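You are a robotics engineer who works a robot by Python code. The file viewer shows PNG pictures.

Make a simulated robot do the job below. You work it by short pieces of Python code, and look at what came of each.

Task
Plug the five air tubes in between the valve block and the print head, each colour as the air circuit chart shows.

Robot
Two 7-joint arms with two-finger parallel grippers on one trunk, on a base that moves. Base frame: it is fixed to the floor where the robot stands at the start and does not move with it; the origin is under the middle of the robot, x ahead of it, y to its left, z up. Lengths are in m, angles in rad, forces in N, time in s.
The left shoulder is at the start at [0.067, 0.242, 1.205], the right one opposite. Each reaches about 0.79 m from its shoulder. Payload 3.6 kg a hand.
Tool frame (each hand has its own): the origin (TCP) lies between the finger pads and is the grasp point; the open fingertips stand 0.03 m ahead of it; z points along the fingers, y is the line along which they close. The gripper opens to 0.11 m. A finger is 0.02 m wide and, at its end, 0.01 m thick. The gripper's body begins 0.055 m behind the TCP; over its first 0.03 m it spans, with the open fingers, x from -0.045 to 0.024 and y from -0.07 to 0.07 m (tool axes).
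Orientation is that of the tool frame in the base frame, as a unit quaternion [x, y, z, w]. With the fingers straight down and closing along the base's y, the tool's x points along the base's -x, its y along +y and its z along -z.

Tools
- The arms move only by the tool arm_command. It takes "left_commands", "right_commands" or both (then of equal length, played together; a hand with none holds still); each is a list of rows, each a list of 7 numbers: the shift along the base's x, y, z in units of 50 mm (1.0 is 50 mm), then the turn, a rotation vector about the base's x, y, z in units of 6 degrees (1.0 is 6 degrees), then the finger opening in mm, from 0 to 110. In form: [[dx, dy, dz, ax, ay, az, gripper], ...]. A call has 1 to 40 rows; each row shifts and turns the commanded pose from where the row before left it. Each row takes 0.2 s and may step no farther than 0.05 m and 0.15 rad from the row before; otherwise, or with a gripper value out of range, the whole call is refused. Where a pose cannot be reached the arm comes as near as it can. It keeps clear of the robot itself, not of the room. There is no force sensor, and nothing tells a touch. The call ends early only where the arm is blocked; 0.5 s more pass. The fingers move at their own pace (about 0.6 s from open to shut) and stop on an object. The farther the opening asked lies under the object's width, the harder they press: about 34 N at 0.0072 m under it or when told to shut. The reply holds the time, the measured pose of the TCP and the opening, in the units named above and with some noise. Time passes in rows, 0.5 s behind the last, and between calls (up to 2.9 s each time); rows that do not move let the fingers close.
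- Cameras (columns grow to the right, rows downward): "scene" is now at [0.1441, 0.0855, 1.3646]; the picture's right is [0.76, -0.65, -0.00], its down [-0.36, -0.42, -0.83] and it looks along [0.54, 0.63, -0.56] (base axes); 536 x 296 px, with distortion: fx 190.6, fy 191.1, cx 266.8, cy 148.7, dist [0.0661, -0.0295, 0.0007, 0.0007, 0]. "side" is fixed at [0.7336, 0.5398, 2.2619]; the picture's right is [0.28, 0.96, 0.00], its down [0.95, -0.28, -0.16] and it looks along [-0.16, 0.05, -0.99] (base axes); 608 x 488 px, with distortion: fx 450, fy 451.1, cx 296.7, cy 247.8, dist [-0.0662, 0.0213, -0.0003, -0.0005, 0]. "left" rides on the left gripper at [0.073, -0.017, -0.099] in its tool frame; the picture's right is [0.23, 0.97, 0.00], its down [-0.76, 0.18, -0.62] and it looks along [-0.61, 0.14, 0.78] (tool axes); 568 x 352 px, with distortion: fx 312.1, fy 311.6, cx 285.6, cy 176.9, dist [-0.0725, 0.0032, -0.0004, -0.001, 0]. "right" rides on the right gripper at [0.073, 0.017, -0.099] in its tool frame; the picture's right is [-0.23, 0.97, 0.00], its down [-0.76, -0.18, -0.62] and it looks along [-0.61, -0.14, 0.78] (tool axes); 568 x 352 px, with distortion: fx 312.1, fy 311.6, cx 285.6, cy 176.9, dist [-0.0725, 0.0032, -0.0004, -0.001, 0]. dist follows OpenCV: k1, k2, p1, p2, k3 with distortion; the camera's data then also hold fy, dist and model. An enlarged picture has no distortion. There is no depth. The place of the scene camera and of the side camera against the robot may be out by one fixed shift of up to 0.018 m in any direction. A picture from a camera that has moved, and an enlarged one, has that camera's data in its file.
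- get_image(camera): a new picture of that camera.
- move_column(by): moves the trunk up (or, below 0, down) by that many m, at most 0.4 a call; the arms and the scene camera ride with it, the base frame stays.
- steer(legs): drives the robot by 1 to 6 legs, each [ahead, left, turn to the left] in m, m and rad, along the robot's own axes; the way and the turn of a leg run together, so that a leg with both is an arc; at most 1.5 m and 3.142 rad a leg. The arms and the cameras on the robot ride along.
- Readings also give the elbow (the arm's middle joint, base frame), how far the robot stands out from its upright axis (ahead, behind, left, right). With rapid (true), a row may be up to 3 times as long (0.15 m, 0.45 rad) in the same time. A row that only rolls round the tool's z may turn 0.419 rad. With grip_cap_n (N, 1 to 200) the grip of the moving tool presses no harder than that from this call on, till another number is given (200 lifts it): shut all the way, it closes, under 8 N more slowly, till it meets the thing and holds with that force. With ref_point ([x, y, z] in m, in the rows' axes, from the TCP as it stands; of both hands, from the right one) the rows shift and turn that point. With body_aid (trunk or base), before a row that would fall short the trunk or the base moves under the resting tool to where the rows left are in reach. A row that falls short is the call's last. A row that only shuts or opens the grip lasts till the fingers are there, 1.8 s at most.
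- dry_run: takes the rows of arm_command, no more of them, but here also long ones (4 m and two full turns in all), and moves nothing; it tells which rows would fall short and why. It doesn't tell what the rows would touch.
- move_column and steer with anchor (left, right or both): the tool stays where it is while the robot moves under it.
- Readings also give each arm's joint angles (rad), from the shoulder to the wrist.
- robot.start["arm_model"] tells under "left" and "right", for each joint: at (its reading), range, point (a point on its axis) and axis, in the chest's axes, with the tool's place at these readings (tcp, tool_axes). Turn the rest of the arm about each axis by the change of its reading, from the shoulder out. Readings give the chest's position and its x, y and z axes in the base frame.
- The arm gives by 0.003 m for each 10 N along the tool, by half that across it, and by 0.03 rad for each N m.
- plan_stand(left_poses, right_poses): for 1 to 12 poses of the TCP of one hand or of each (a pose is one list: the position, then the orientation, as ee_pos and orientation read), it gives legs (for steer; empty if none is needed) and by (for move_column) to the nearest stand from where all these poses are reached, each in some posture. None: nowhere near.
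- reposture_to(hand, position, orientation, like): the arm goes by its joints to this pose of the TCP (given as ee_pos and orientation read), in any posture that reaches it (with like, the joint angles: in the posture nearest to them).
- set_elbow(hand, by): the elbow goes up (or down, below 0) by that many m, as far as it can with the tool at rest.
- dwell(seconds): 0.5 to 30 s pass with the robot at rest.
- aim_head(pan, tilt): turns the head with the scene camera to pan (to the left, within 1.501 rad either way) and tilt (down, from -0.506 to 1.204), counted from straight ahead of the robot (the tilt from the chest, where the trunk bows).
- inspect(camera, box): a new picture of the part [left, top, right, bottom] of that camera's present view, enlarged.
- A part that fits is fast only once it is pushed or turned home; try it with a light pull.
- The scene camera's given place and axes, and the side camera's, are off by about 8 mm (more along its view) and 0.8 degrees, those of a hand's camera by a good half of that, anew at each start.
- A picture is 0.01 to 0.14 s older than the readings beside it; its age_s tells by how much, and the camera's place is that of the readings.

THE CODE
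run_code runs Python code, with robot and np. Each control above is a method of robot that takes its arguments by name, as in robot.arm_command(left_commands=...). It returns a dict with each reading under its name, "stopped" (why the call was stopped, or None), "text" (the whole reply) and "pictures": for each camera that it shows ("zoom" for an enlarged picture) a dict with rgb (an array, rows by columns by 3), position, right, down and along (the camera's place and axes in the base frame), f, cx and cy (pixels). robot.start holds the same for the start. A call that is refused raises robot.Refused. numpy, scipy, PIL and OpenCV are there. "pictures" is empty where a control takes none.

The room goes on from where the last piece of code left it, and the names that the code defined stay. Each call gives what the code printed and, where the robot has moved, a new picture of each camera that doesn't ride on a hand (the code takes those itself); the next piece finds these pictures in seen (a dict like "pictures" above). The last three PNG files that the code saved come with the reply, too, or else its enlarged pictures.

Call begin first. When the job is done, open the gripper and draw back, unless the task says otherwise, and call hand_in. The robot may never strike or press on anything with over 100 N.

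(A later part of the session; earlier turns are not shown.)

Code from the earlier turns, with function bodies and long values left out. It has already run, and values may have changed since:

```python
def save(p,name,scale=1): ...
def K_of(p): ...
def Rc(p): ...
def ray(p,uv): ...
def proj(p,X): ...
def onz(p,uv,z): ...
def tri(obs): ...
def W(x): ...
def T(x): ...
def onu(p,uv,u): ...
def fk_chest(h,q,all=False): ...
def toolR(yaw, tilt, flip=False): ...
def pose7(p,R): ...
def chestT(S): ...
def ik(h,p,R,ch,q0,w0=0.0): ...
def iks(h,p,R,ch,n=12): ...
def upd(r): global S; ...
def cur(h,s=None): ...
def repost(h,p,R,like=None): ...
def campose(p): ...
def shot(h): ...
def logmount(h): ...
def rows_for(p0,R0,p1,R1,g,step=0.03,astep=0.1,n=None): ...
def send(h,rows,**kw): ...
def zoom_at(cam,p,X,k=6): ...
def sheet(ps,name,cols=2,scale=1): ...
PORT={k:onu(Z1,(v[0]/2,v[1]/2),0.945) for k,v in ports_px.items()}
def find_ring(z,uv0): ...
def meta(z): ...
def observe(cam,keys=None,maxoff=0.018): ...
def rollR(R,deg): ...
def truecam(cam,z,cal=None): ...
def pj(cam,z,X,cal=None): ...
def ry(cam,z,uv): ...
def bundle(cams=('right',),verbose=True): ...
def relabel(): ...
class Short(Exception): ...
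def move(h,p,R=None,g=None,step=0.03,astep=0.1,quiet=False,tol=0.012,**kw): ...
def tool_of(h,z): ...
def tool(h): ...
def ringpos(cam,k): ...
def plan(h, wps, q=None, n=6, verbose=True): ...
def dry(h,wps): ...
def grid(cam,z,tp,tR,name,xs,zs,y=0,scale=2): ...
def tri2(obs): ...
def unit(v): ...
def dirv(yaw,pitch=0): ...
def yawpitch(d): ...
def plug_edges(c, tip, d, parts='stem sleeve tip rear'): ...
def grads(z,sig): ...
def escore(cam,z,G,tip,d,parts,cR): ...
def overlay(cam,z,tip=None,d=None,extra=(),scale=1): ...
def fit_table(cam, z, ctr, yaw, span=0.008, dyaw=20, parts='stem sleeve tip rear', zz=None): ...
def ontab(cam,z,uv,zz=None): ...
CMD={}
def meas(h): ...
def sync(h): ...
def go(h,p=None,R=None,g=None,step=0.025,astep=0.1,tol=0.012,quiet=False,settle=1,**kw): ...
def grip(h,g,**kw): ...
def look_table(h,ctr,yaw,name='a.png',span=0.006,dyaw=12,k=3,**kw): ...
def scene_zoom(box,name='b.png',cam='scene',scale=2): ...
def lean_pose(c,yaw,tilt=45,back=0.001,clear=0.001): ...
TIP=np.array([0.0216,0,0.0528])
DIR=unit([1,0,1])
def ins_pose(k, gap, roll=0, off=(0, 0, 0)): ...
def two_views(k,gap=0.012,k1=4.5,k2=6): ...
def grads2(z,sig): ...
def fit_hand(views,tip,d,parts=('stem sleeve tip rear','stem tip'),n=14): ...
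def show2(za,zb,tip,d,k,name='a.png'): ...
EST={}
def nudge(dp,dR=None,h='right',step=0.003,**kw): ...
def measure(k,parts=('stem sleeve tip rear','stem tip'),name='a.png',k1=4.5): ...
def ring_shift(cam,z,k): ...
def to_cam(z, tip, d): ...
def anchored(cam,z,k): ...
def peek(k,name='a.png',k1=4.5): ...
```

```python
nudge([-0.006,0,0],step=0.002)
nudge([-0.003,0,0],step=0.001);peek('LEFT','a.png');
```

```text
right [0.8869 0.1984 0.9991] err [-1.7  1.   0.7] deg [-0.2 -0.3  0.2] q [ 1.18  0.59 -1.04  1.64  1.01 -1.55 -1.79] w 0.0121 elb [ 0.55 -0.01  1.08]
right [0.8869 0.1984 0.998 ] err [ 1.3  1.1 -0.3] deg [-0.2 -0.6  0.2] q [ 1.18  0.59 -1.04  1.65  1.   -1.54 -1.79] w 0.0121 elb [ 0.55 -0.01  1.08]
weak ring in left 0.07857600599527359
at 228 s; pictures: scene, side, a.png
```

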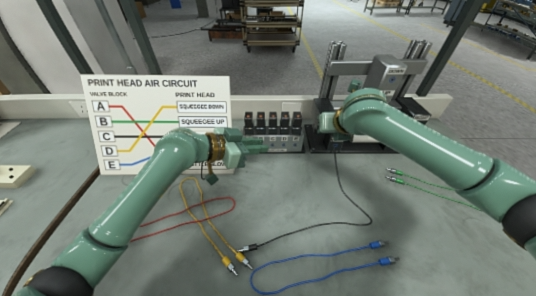

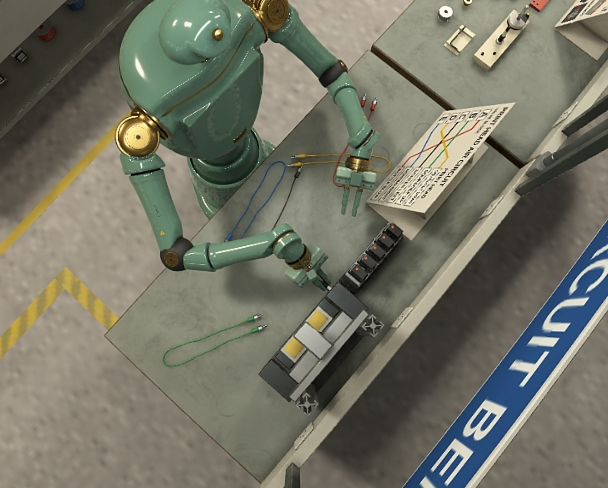

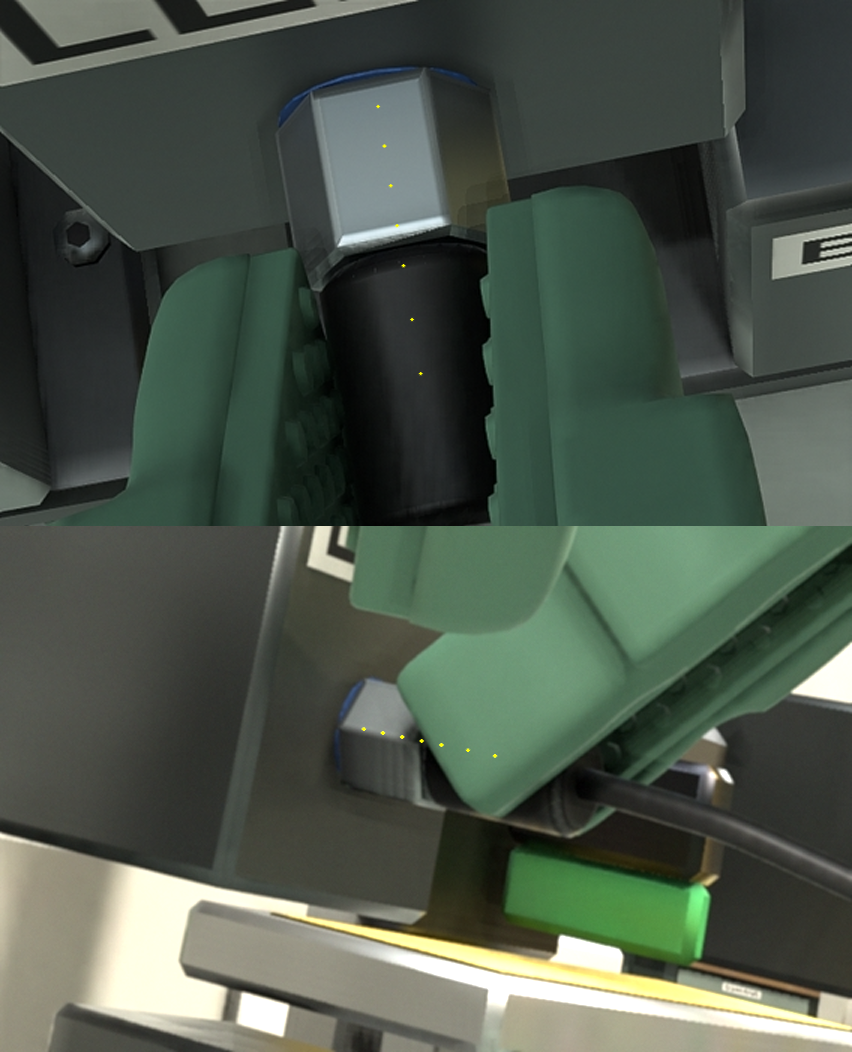

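```python
def release(back=0.06):
    nudge([0.0025,0,0],step=0.002,quiet=True);grip('right',26)
    p,R=CMD['right'];go('right',p-R[:,2]*0.015+[0,0,0.008],step=0.006,quiet=True);go('right',p-R[:,2]*back+[0,0,0.02],step=0.012)
release()
LPARK=([0.72,0.80,1.12],toolR(-25,55,True))
go('left',[0.74,0.58,1.05],toolR(-45,62,True));go('left',*LPARK)
sB=shot('scene');z=scene_zoom([200,200,320,280],'a.png');save(shot('right'),'b.png',1.5)
```

```text
right grip 0.0259
right [0.8441 0.1993 1.0621] err [-2.3  1.9  0.6] deg [-0.2 -0.5  0.2] q [ 1.26  0.66 -1.    1.87  1.21 -1.8  -1.63] w 0.0259 elb [ 0.55 -0.02  1.1 ]
left [0.7393 0.5808 1.0488] err [-0.7  0.8 -1.2] deg [ 0.4  0.2 -0.3] q [ 0.49  0.82 -0.27  2.21  1.43 -1.2   0.29] w 0.0197 elb [0.42 0.86 1.01]
left [0.7207 0.8008 1.1198] err [ 0.7  0.8 -0.2] deg [ 0.1  0.  -0.3] q [ 0.03  1.18  0.49  2.08  1.84 -1.33  0.28] w 0.0197 elb [0.33 0.93 1.09]
at 238 s; pictures: scene, side, a.png, b.png
```

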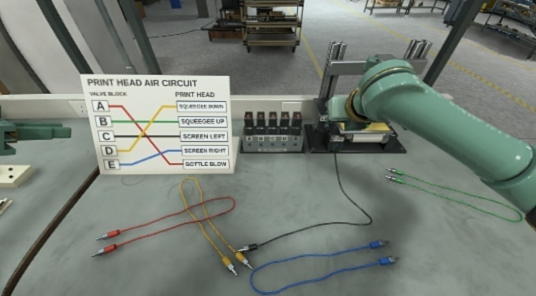

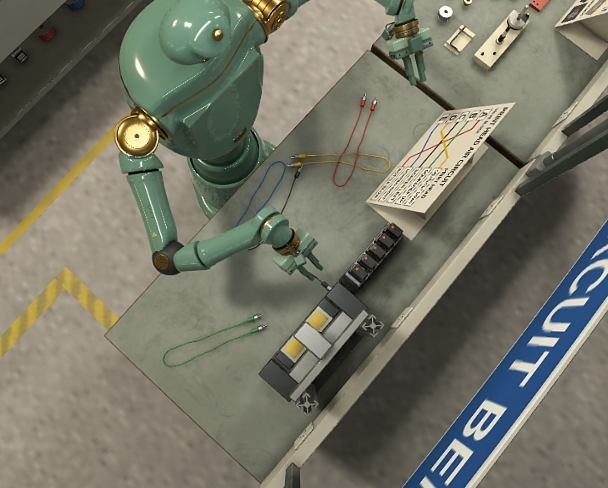

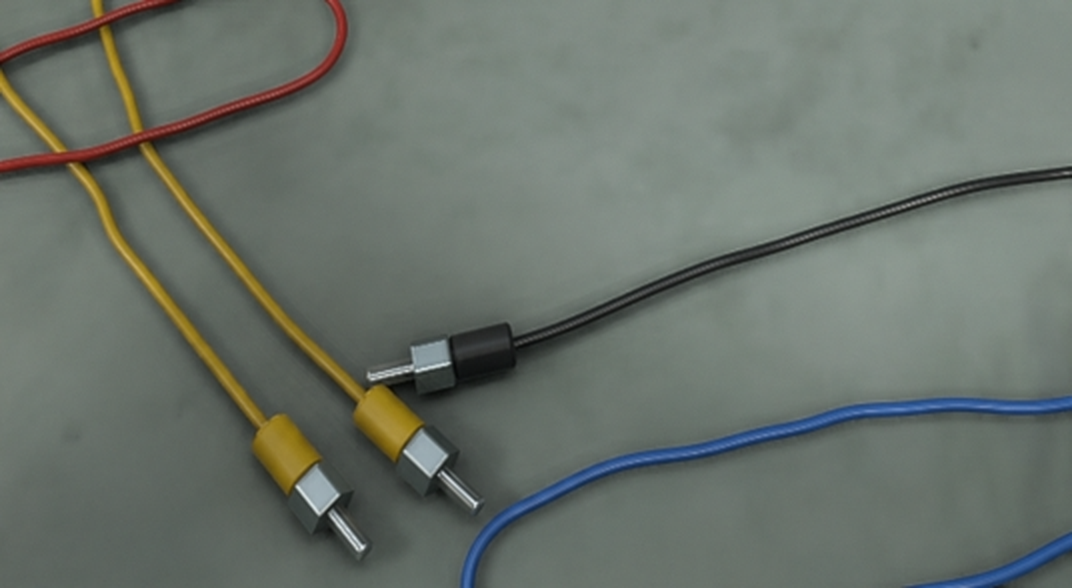

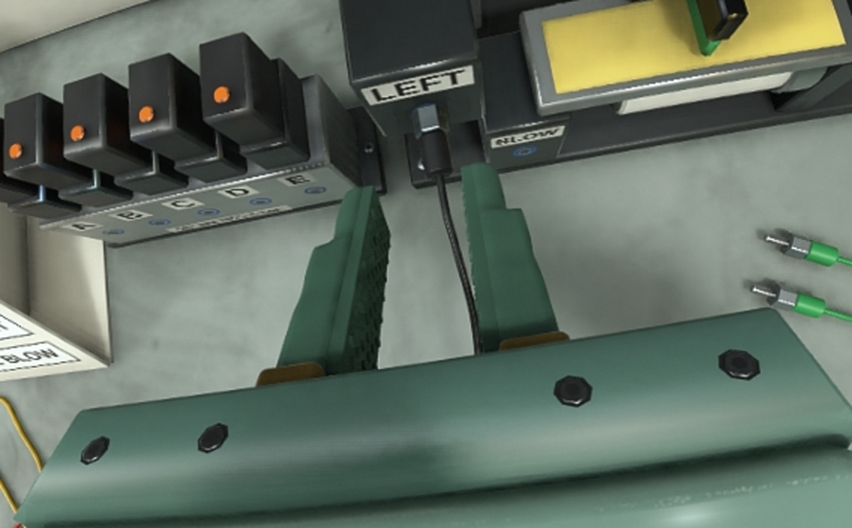

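```python
def plug_px(cam,z,tip,rear,scale=2):
    a=ontab(cam,z,np.array(tip)/scale);b=ontab(cam,z,np.array(rear)/scale);d=unit(a-b)
    c=(a+b)/2-0.0135*d;print('sleeve',c,'yaw',round(yawpitch(d)[0],1),'len',round(np.linalg.norm(a-b),4));return c,yawpitch(d)[0]
c,y=plug_px('scene',z,(368,377),(514,345))
wps=[([0.72,0.25,1.08],toolR(20,20)),([0.66,0.38,1.02],toolR(60,0)),([c[0],c[1],0.94],toolR(y,0)),([c[0],c[1],0.88],toolR(y,0))]
plan('right',wps);dry('right',wps)
```

```text
sleeve [0.6044 0.4246 0.8562] yaw 101.4 len 0.0465
[0.72 0.25 1.08] q [ 1.67  0.73 -1.34  2.05  1.97 -1.9  -1.59] margin 0.46 err 0.0 elb [ 0.56 -0.04  1.2 ] wr [0.66 0.23 1.26]
[0.66 0.38 1.02] q [ 1.68  0.27 -1.52  1.8   2.21 -1.98 -2.01] margin 0.48 err 0.0 elb [0.62 0.09 1.2 ] wr [0.66 0.38 1.21]
[0.6044 0.4246 0.94  ] q [ 1.42  0.13 -1.54  1.85  1.97 -2.01 -2.55] margin 0.45 err 0.0 elb [0.61 0.14 1.12] wr [0.6  0.42 1.13]
[0.6044 0.4246 0.88  ] q [ 1.27  0.13 -1.57  1.78  1.78 -1.96 -2.64] margin 0.36 err 0.0 elb [0.59 0.14 1.07] wr [0.6  0.42 1.07]
every row is in reach
at 238 s; pictures: scene, side
```

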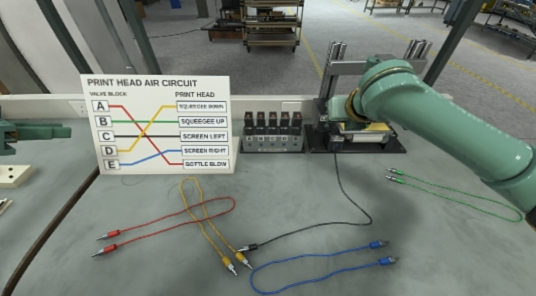

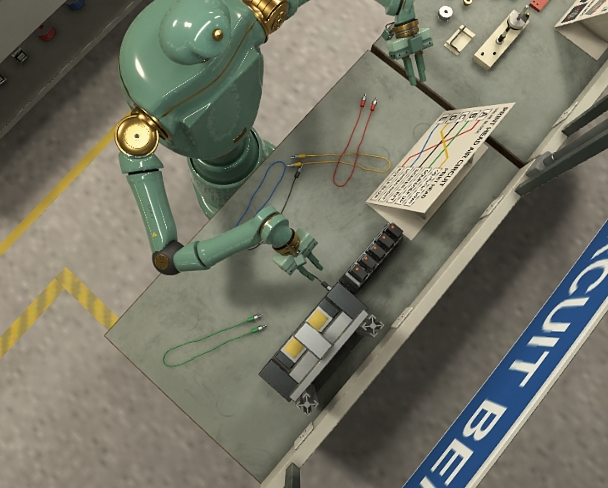

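```python
for p,R in wps[:2]:go('right',p,R,g=28)
go('right',[c[0],c[1],0.925],toolR(y,0))
c,y=look_table('right',c,y)
```

```text
right [0.7156 0.2514 1.0814] err [-4.4  1.4  1.4] deg [-0.1 -0.4  0.3] q [ 1.49  0.68 -1.13  2.07  2.   -2.13 -1.49] w 0.0277 elb [ 0.57 -0.03  1.16]
right [0.6561 0.3824 1.022 ] err [-3.9  2.4  2. ] deg [ 0.1 -0.1  0.1] q [ 1.49  0.23 -1.31  1.81  2.25 -2.29 -1.83] w 0.0277 elb [0.62 0.1  1.15]
right [0.6017 0.4271 0.926 ] err [-2.7  2.5  1. ] deg [0.2 0.  0.5] q [ 1.13  0.09 -1.3   1.84  1.97 -2.42 -2.42] w 0.0277 elb [0.58 0.15 1.04]
plug [0.6054 0.4264 0.8562] 103.6 score 0.375
at 243 s; pictures: scene, side, a.png
```

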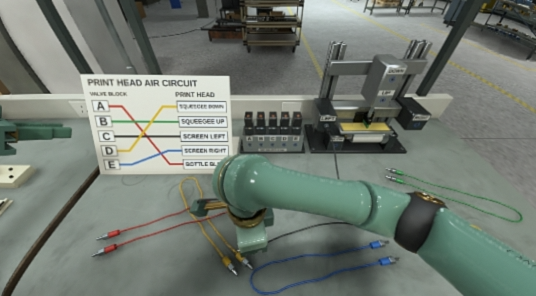

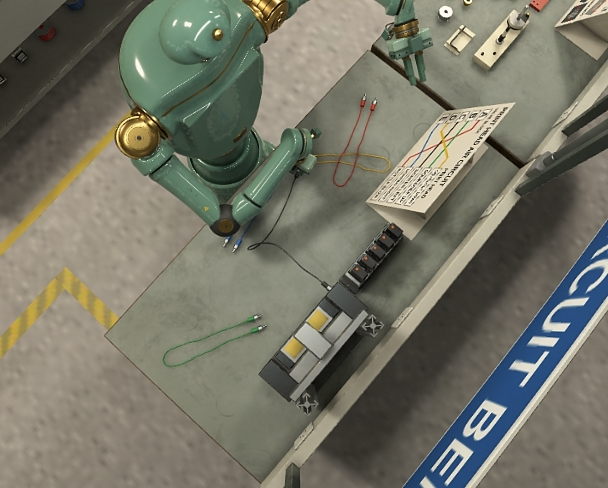

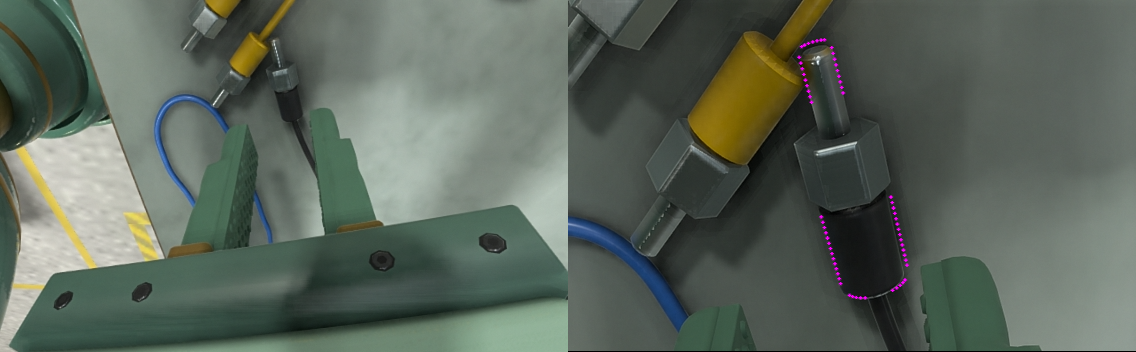

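```python
sync('right')
go('right',[c[0],c[1]-0.0015,0.8805],toolR(y,0),g=24,step=0.012);p1=shot('right')
grip('right',0)
go('right',[c[0]+0.005,c[1]-0.005,0.92],step=0.01);p2=shot('right')
go('right',[0.70,0.42,0.93],toolR(55,0),step=0.012,astep=0.08)
go('right',[0.79,0.39,0.90],toolR(0,0),step=0.012,astep=0.08);p3=shot('right')
sheet([p1,p2,p3],'a.png');scene_zoom([200,130,440,296]);
```

```text
right [0.6057 0.4244 0.8806] err [ 0.3 -0.5  0.1] deg [ 0.2 -0.  -0.3] q [ 0.97  0.09 -1.26  1.78  1.78 -2.4  -2.58] w 0.0237 elb [0.55 0.15 1.  ]
right grip 0.0118
right [0.6109 0.4208 0.9191] err [ 0.4 -0.6 -0.9] deg [ 0.1 -0.1 -0.3] q [ 1.1   0.1  -1.28  1.82  1.94 -2.42 -2.49] w 0.0118 elb [0.57 0.14 1.03]
right [0.6996 0.42   0.9289] err [-0.4 -0.  -1.1] deg [ 0.  -0.3 -0.1] q [ 1.21  0.06 -1.21  1.49  1.86 -2.29 -2.  ] w 0.0118 elb [0.59 0.16 1.06]
right [0.7899 0.3885 0.899 ] err [-0.1 -1.5 -1. ] deg [ 0.1 -0.1 -0.1] q [ 1.25  0.01 -1.16  1.06  1.67 -2.05 -1.52] w 0.0118 elb [0.6  0.17 1.08]
at 253 s; pictures: scene, side, a.png, b.png
```

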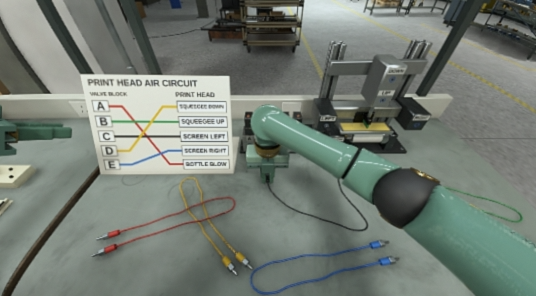

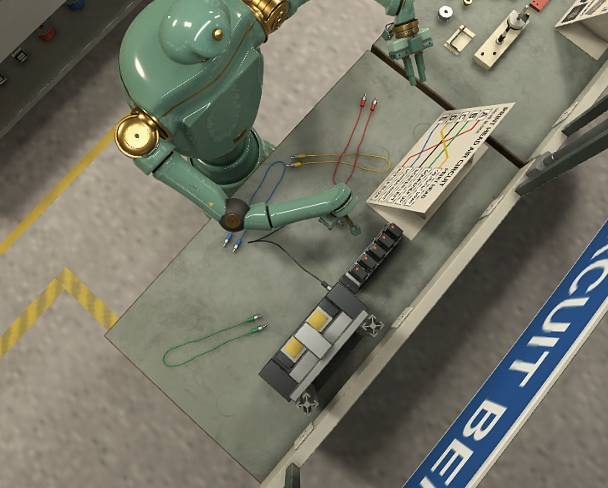

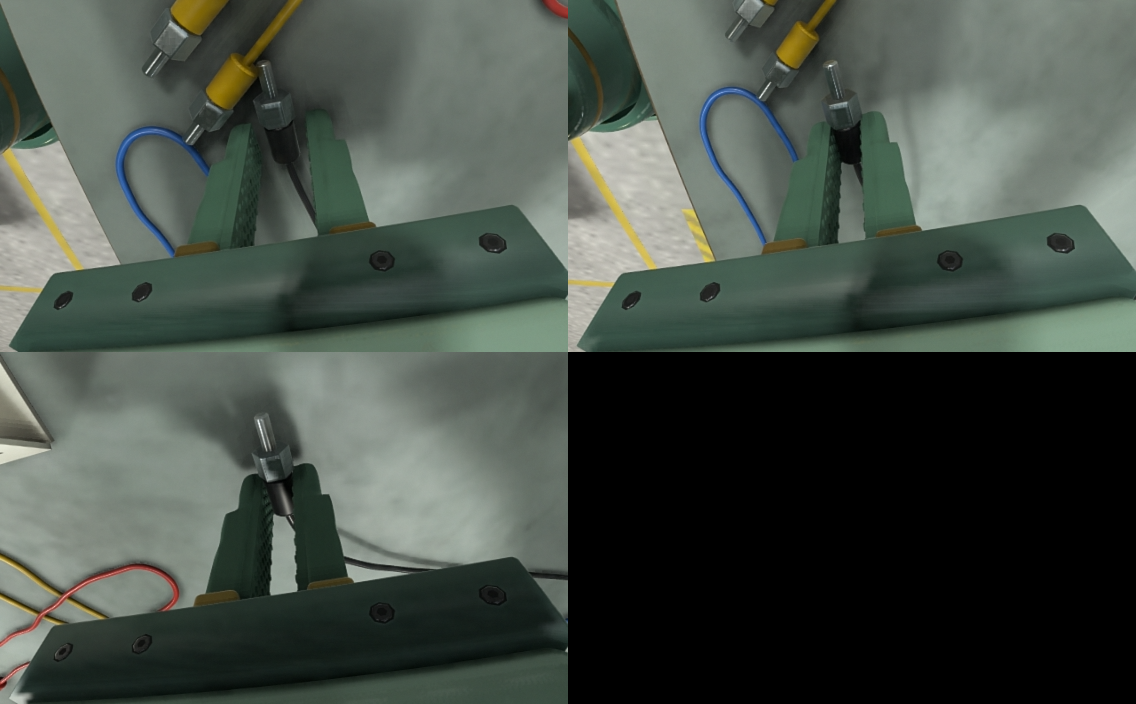

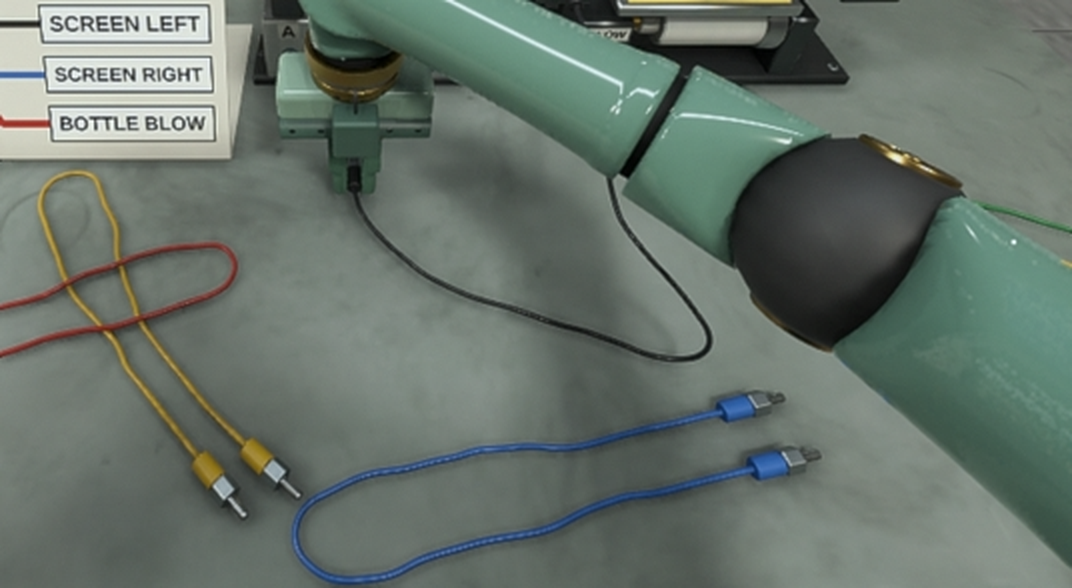

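```python
def restage(h,c,yaw,g=21):
    go(h,[c[0],c[1],0.895],toolR(yaw,0),step=0.012,quiet=True)
    go(h,[c[0],c[1],0.8805],step=0.008);grip(h,g)
    for t in (15,30,45):
        p,R=lean_pose(c,yaw,t,clear=0.003);go(h,p,R,settle=int(t==45),quiet=t<45)
    return look_table(h,c,yaw,span=0.006,dyaw=44)
c,y=restage('right',[0.80,0.34],0)
```

```text
right [0.8    0.3365 0.8806] err [-0.  -3.5  0.1] deg [-0. -0.  0.] q [ 1.21  0.12 -1.14  1.11  1.65 -2.02 -1.62] w 0.0118 elb [0.59 0.13 1.06]
right grip 0.021
right [0.7852 0.3377 0.8806] err [ 0.4 -2.3  0.5] deg [ 0.1 -0.2 -0.2] q [ 1.    0.35 -1.33  1.74  0.68 -1.7  -1.3 ] w 0.021 elb [0.55 0.07 1.01]
plug [0.8042 0.3382 0.8562] 13.2 score 0.333
at 260 s; pictures: scene, side, a.png
```

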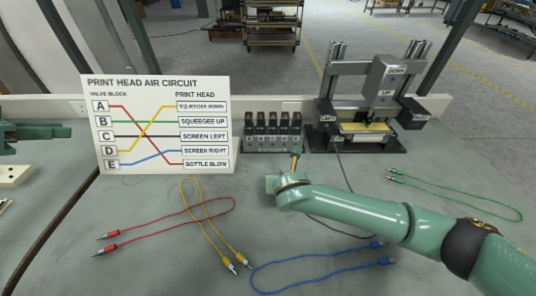

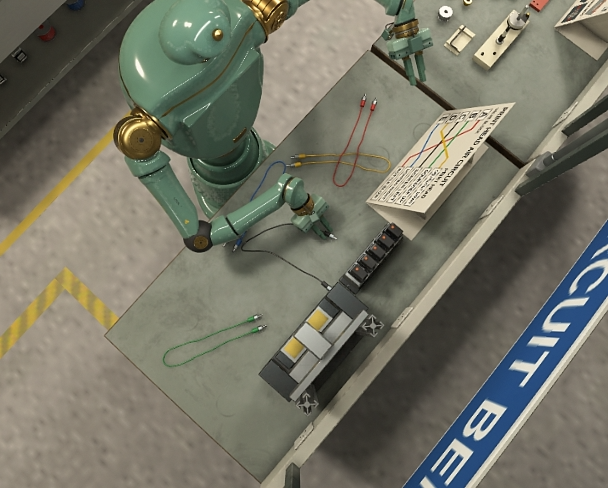

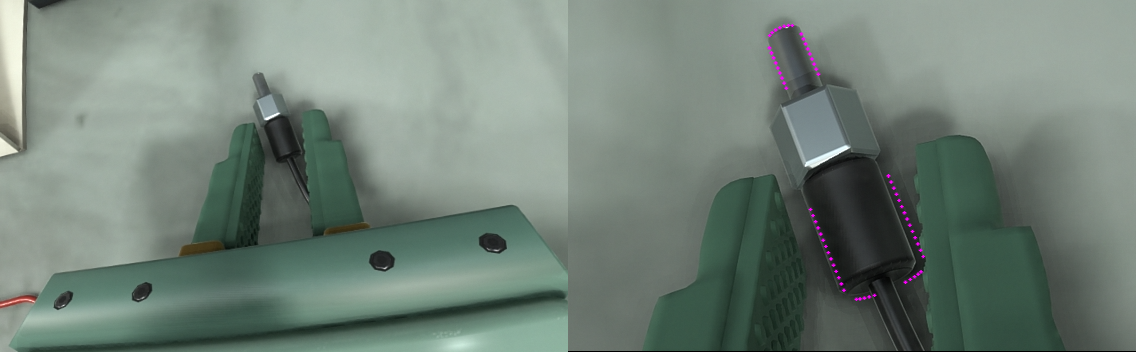

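```python
def regrip(h,c,y,lift=0.04):
    e=tool(h)[0]-CMD[h][0];e[2]*=0.5
    p,R=lean_pose(c,y,45,clear=0.0005)
    if abs(y-yawpitch(CMD[h][1][:,2])[0])>6: go(h,p-e*0.8+[0,0,0.003],R,astep=0.07,quiet=True)
    go(h,p-e*0.8,R);grip(h,0)
    go(h,CMD[h][0]+[0,0,lift],step=0.01)
regrip('right',c,14)
go('right',*ins_pose('C',0.04),step=0.012,astep=0.07)
wl=[([0.73,0.62,1.02],toolR(-45,62,True)),([0.765,0.55,0.94],toolR(-48,64,True))]
plan('left',wl);dry('left',wl)
save(shot('right'),'a.png',1.5)
```

```text
right [0.7897 0.3348 0.8776] err [ 0.3 -1.6  0.3] deg [-0.  -0.4 -0.3] q [ 1.06  0.46 -1.4   1.77  0.67 -1.4  -1.57] w 0.0215 elb [0.54 0.04 1.03]
right grip 0.0117
right [0.7891 0.3328 0.918 ] err [-0.3 -3.5  0.7] deg [-0.1  0.1 -0.4] q [ 1.11  0.47 -1.35  1.85  0.79 -1.51 -1.56] w 0.0117 elb [0.56 0.03 1.05]
right [0.8337 0.366  0.9158] err [ 0.1 -2.6 -1.8] deg [-0.1 -0.2 -0.4] q [ 1.13  0.23 -1.31  1.55  0.77 -1.67 -1.37] w 0.0117 elb [0.58 0.11 1.04]
[0.73 0.62 1.02] q [ 0.32  0.98 -0.22  2.18  1.49 -0.95  0.09] margin 0.32 err 0.0 elb [0.38 0.89 1.03] wr [0.61 0.74 1.11]
[0.765 0.55  0.94 ] q [ 0.45  0.75 -0.53  1.95  1.29 -0.79 -0.07] margin 0.36 err 0.0 elb [0.41 0.84 0.98] wr [0.65 0.68 1.02]
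every row is in reach
at 265 s; pictures: scene, side, a.png
```

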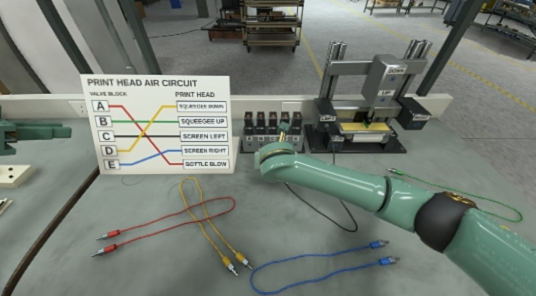

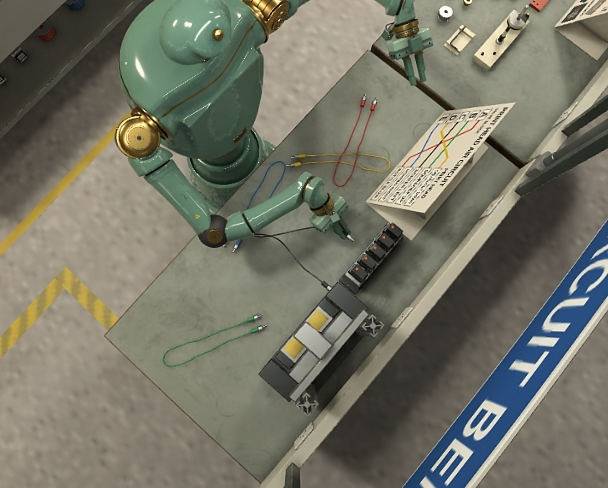

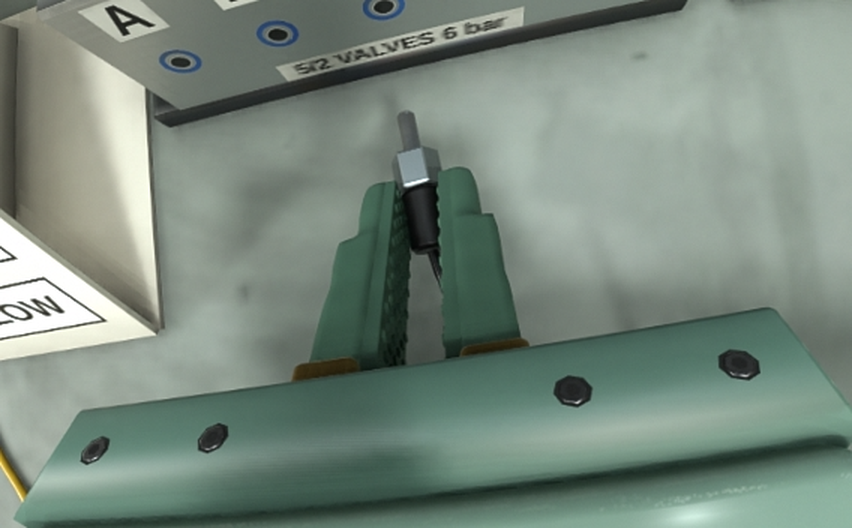

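```python
go('left',*wl[0]);upd(robot.set_elbow(hand='left',by=0.05));sync('left');go('left',*wl[1],step=0.015)
sync('right')
def approach(k,gap=0.011,roll=0):
    go('right',*ins_pose(k,gap,roll),step=0.008);upd(robot.dwell(seconds=0.5))
    tp,tR=tool('right');EST.update(tip=tp+tR@TIP,d=tR@DIR);measure(k)
approach('C');sheet([shot('right'),shot('left')['rgb'][::-1,::-1]],'b.png')
```

```text
left [0.7278 0.62   1.0189] err [-2.2 -0.  -1.1] deg [0.2 0.  0.1] q [ 0.27  0.84 -0.11  2.19  1.5  -1.12  0.08] w 0.0197 elb [0.37 0.86 1.  ]
left [0.7672 0.549  0.9387] err [ 2.2 -1.  -1.3] deg [ 0.1  0.4 -0.1] q [ 0.43  0.71 -0.48  1.95  1.31 -0.85 -0.09] w 0.0197 elb [0.41 0.82 0.98]
right [0.8618 0.3671 0.9185] err [-0.8 -1.5  1. ] deg [-0.1 -0.1  0.1] q [ 1.18  0.19 -1.31  1.42  0.77 -1.56 -1.47] w 0.0117 elb [0.59 0.11 1.05]
tip-port mm [-9.62  0.78  0.79] yaw,pitch [0.7 1.4] score 0.523
at 273 s; pictures: scene, side, a.png, b.png
```

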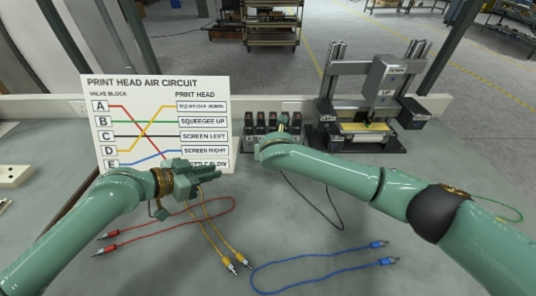

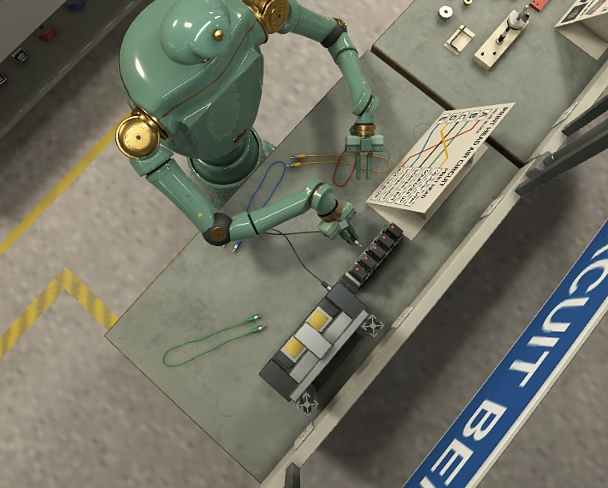

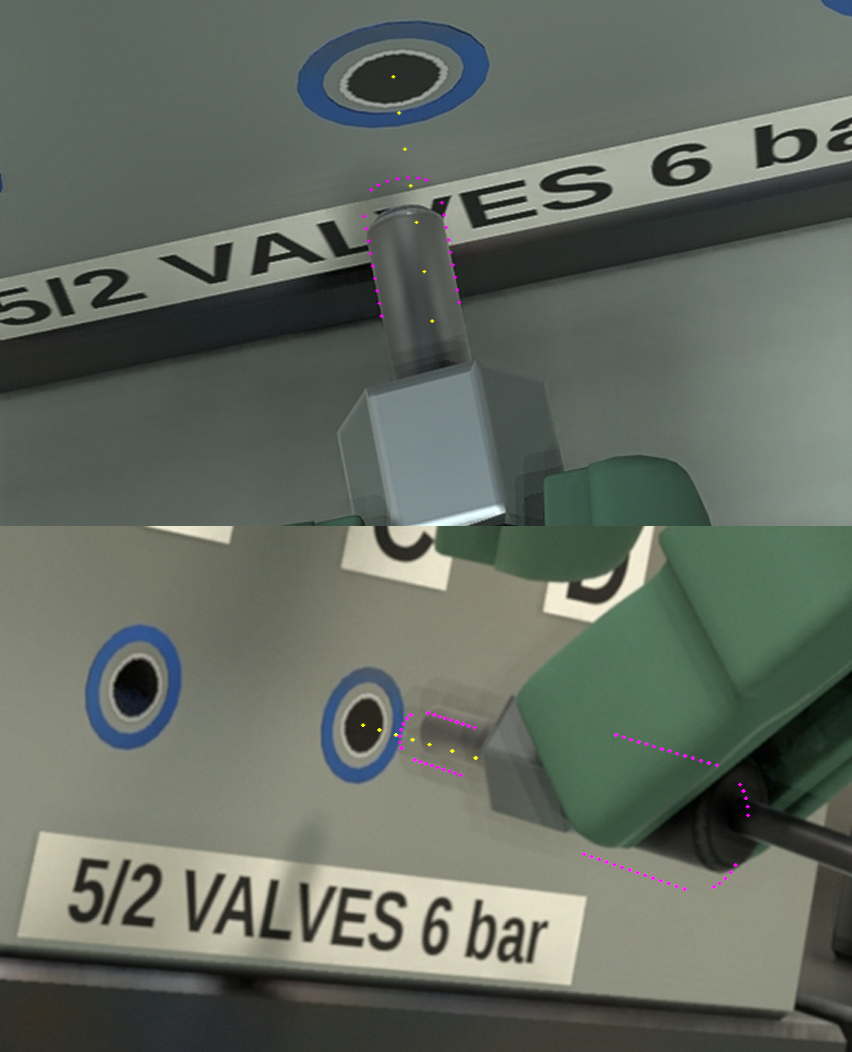

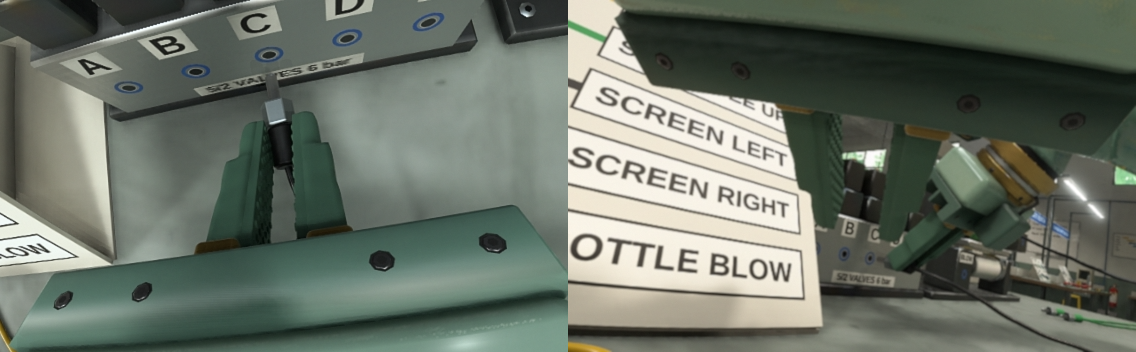

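```python
def uvA(p): return (np.array(p,float)+0.5)/1.5-0.5
def uvB(p):
    H,Wd=EST['zb']['rgb'].shape[:2];H=round(H*1.5);Wd=round(Wd*1.5);H0=round(EST['za']['rgb'].shape[0]*1.5)
    return (np.array([Wd-1-p[0],H-1-(p[1]-max(H,H0))],float)+0.5)/1.5-0.5
def byeye(k,a,b,name='a.png',d=None):
    tip,e=tri2([('right',EST['za'],uvA(a)),('left',EST['zb'],uvB(b))]);EST['tip']=tip
    if d is not None:EST['d']=d
    print('tip-port mm',((tip-PORT[k])*1000).round(2),e);show2(EST['za'],EST['zb'],tip,EST['d'],k,name)
byeye('C',(406,218),(432,732),d=dirv(1,0.5))
```

```text
tip-port mm [-12.39   0.44   1.61] [0.1 0.1]
at 273 s; pictures: a.png
```

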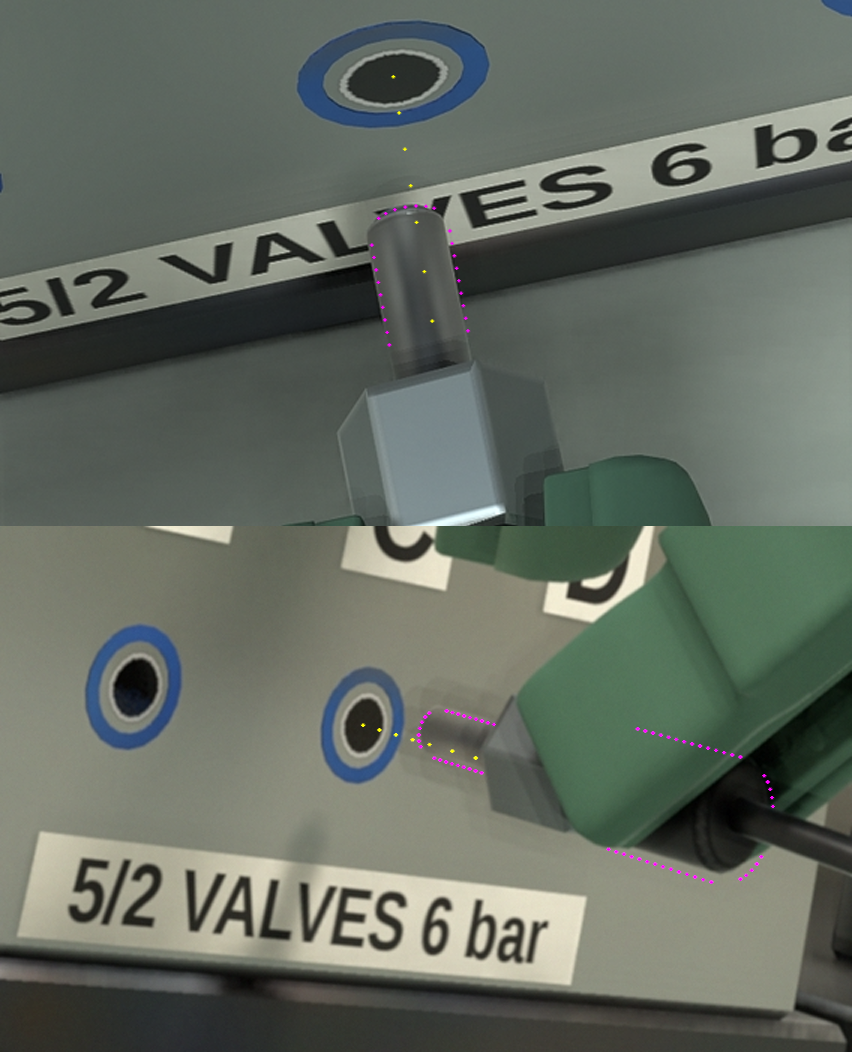

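```python
EST['tip']=PORT['C']+[-0.0124,0.00055,0.0018]
def peek(k,name='a.png',k1=4.5,ghost=False):
    za,zb,a,b=two_views(k,0.012,k1=k1);za=anchored('right',za,k);zb=anchored('left',zb,k)
    EST.update(za=za,zb=zb)
    show2(za,zb,None,None,k,name)
nudge(PORT['C']-[0.0025,0,0]-EST['tip'],step=0.002);peek('C')
```

```text
right [0.8732 0.3685 0.9173] err [0.7 0.4 1.6] deg [-0.1 -0.2  0.2] q [ 1.19  0.17 -1.32  1.36  0.76 -1.51 -1.5 ] w 0.0117 elb [0.59 0.12 1.06]
at 275 s; pictures: scene, side, a.png
```

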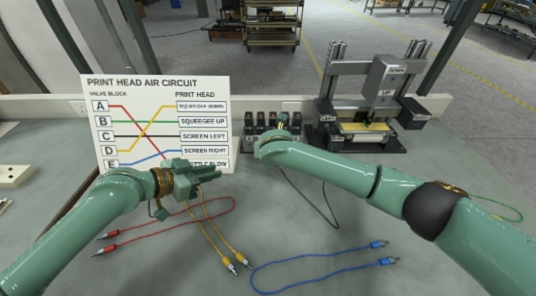

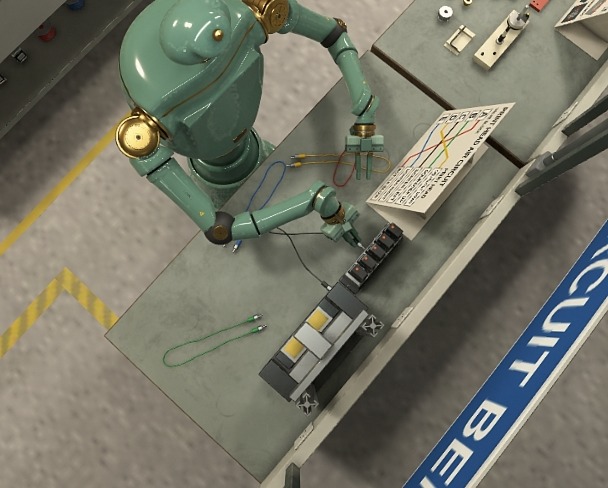

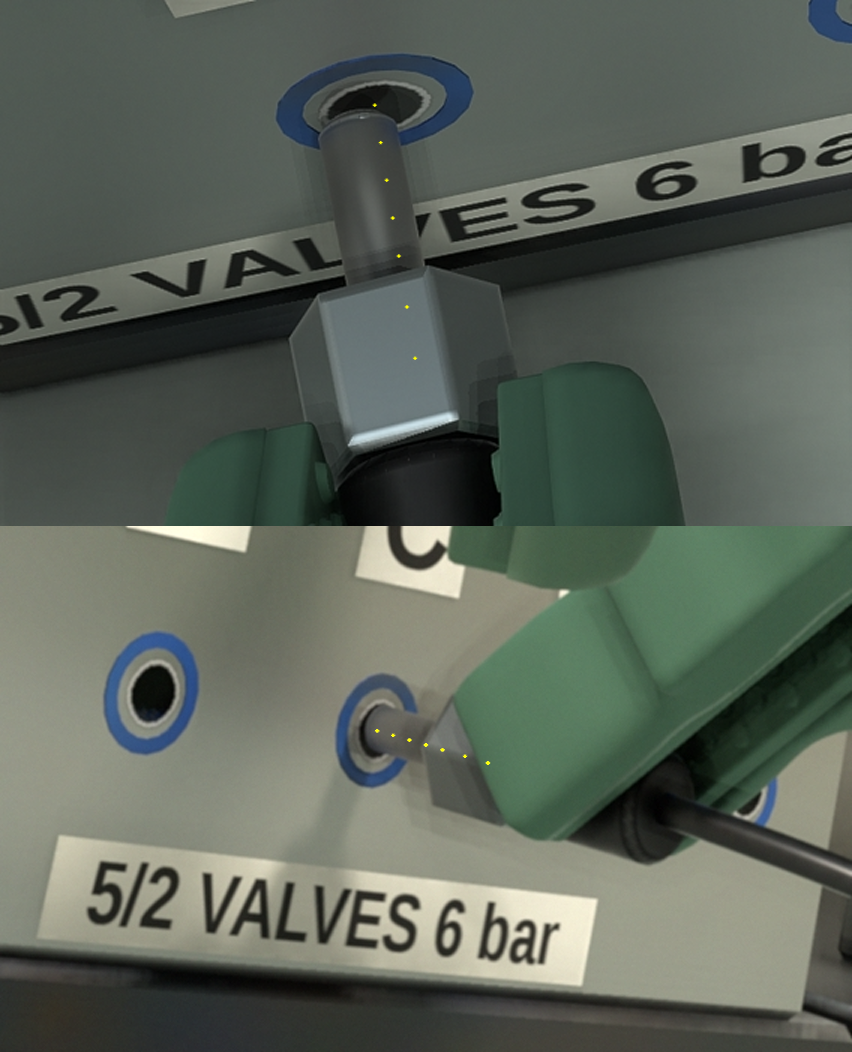

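```python
byeye('C',(358,123),(379,729),'b.png')
nudge([0,-0.0013,-0.0002]);nudge([0.006,0,0],step=0.001);peek('C')
```

```text
tip-port mm [-1.45  1.3   0.39] [0.13 0.13]
right [0.8732 0.3669 0.9168] err [0.7 0.1 1.3] deg [-0.  -0.2  0.2] q [ 1.19  0.18 -1.32  1.37  0.76 -1.51 -1.5 ] w 0.0117 elb [0.58 0.12 1.06]
right [0.8783 0.3666 0.9159] err [-0.2 -0.1  0.4] deg [-0.1  0.1  0.2] q [ 1.2   0.17 -1.31  1.34  0.76 -1.49 -1.52] w 0.0117 elb [0.59 0.12 1.06]
at 277 s; pictures: scene, side, b.png, a.png
```

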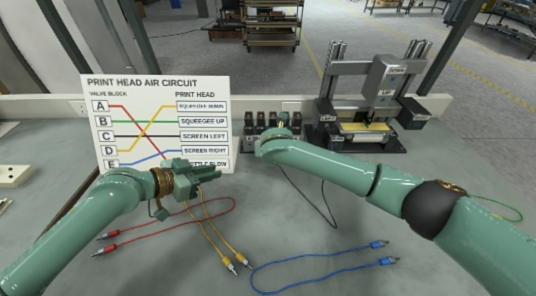

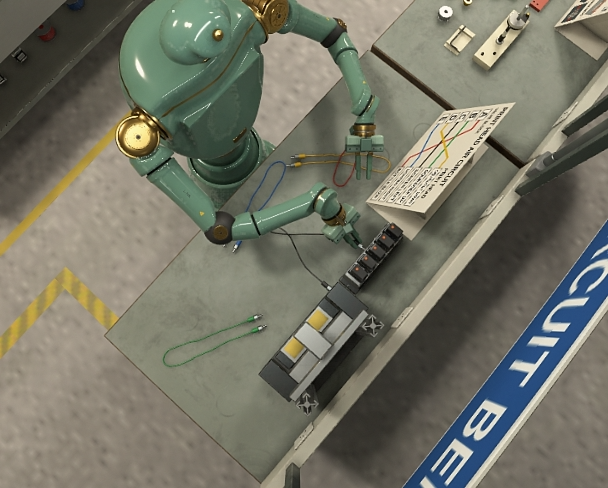

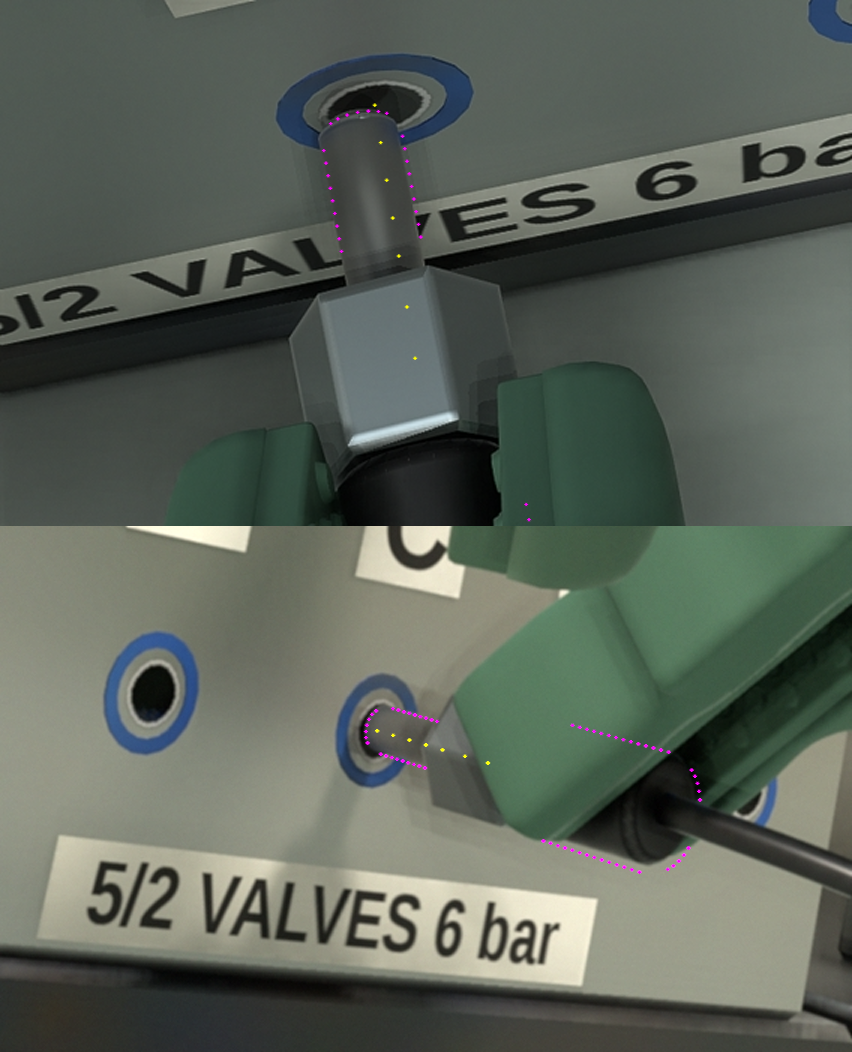

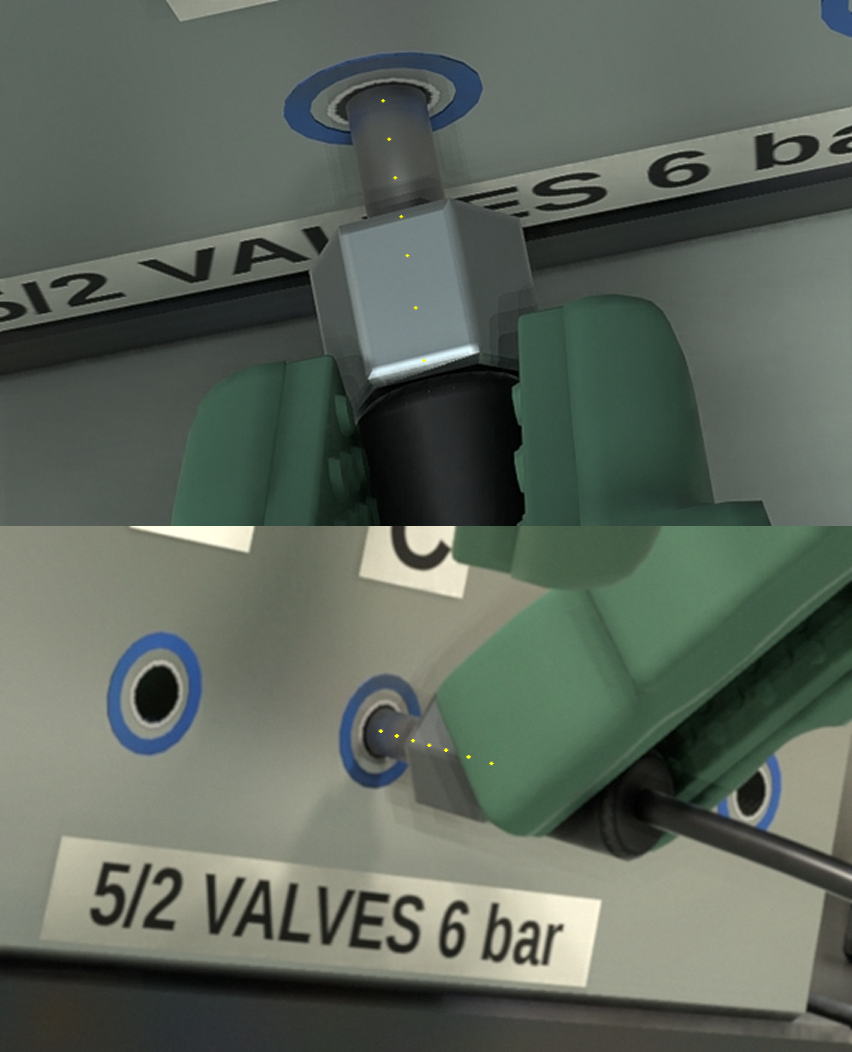

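```python
def home(k,rest,over=0.0055):
    nudge([rest,0,0],step=0.0015);nudge([over,0,0],step=0.001);peek(k,'a.png')
def pulltest(k,over=0.0055):
    nudge([-over,0,0],step=0.002);nudge([-0.0028,0,0],step=0.001);peek(k,'b.png')
home('C',0.010)
```

```text
right [0.8854 0.3676 0.9168] err [-3.1  0.9  1.2] deg [-0.2  0.5 -0.1] q [ 1.21  0.15 -1.31  1.29  0.78 -1.47 -1.54] w 0.0117 elb [0.59 0.13 1.06]
right [0.89   0.3668 0.9164] err [-4.   0.   0.8] deg [-0.1  0.5 -0. ] q [ 1.22  0.14 -1.31  1.26  0.78 -1.45 -1.56] w 0.0117 elb [0.59 0.13 1.06]
weak ring in right 0.10429012775421143
weak ring in left 0.04233767092227936
at 280 s; pictures: scene, side, a.png
```

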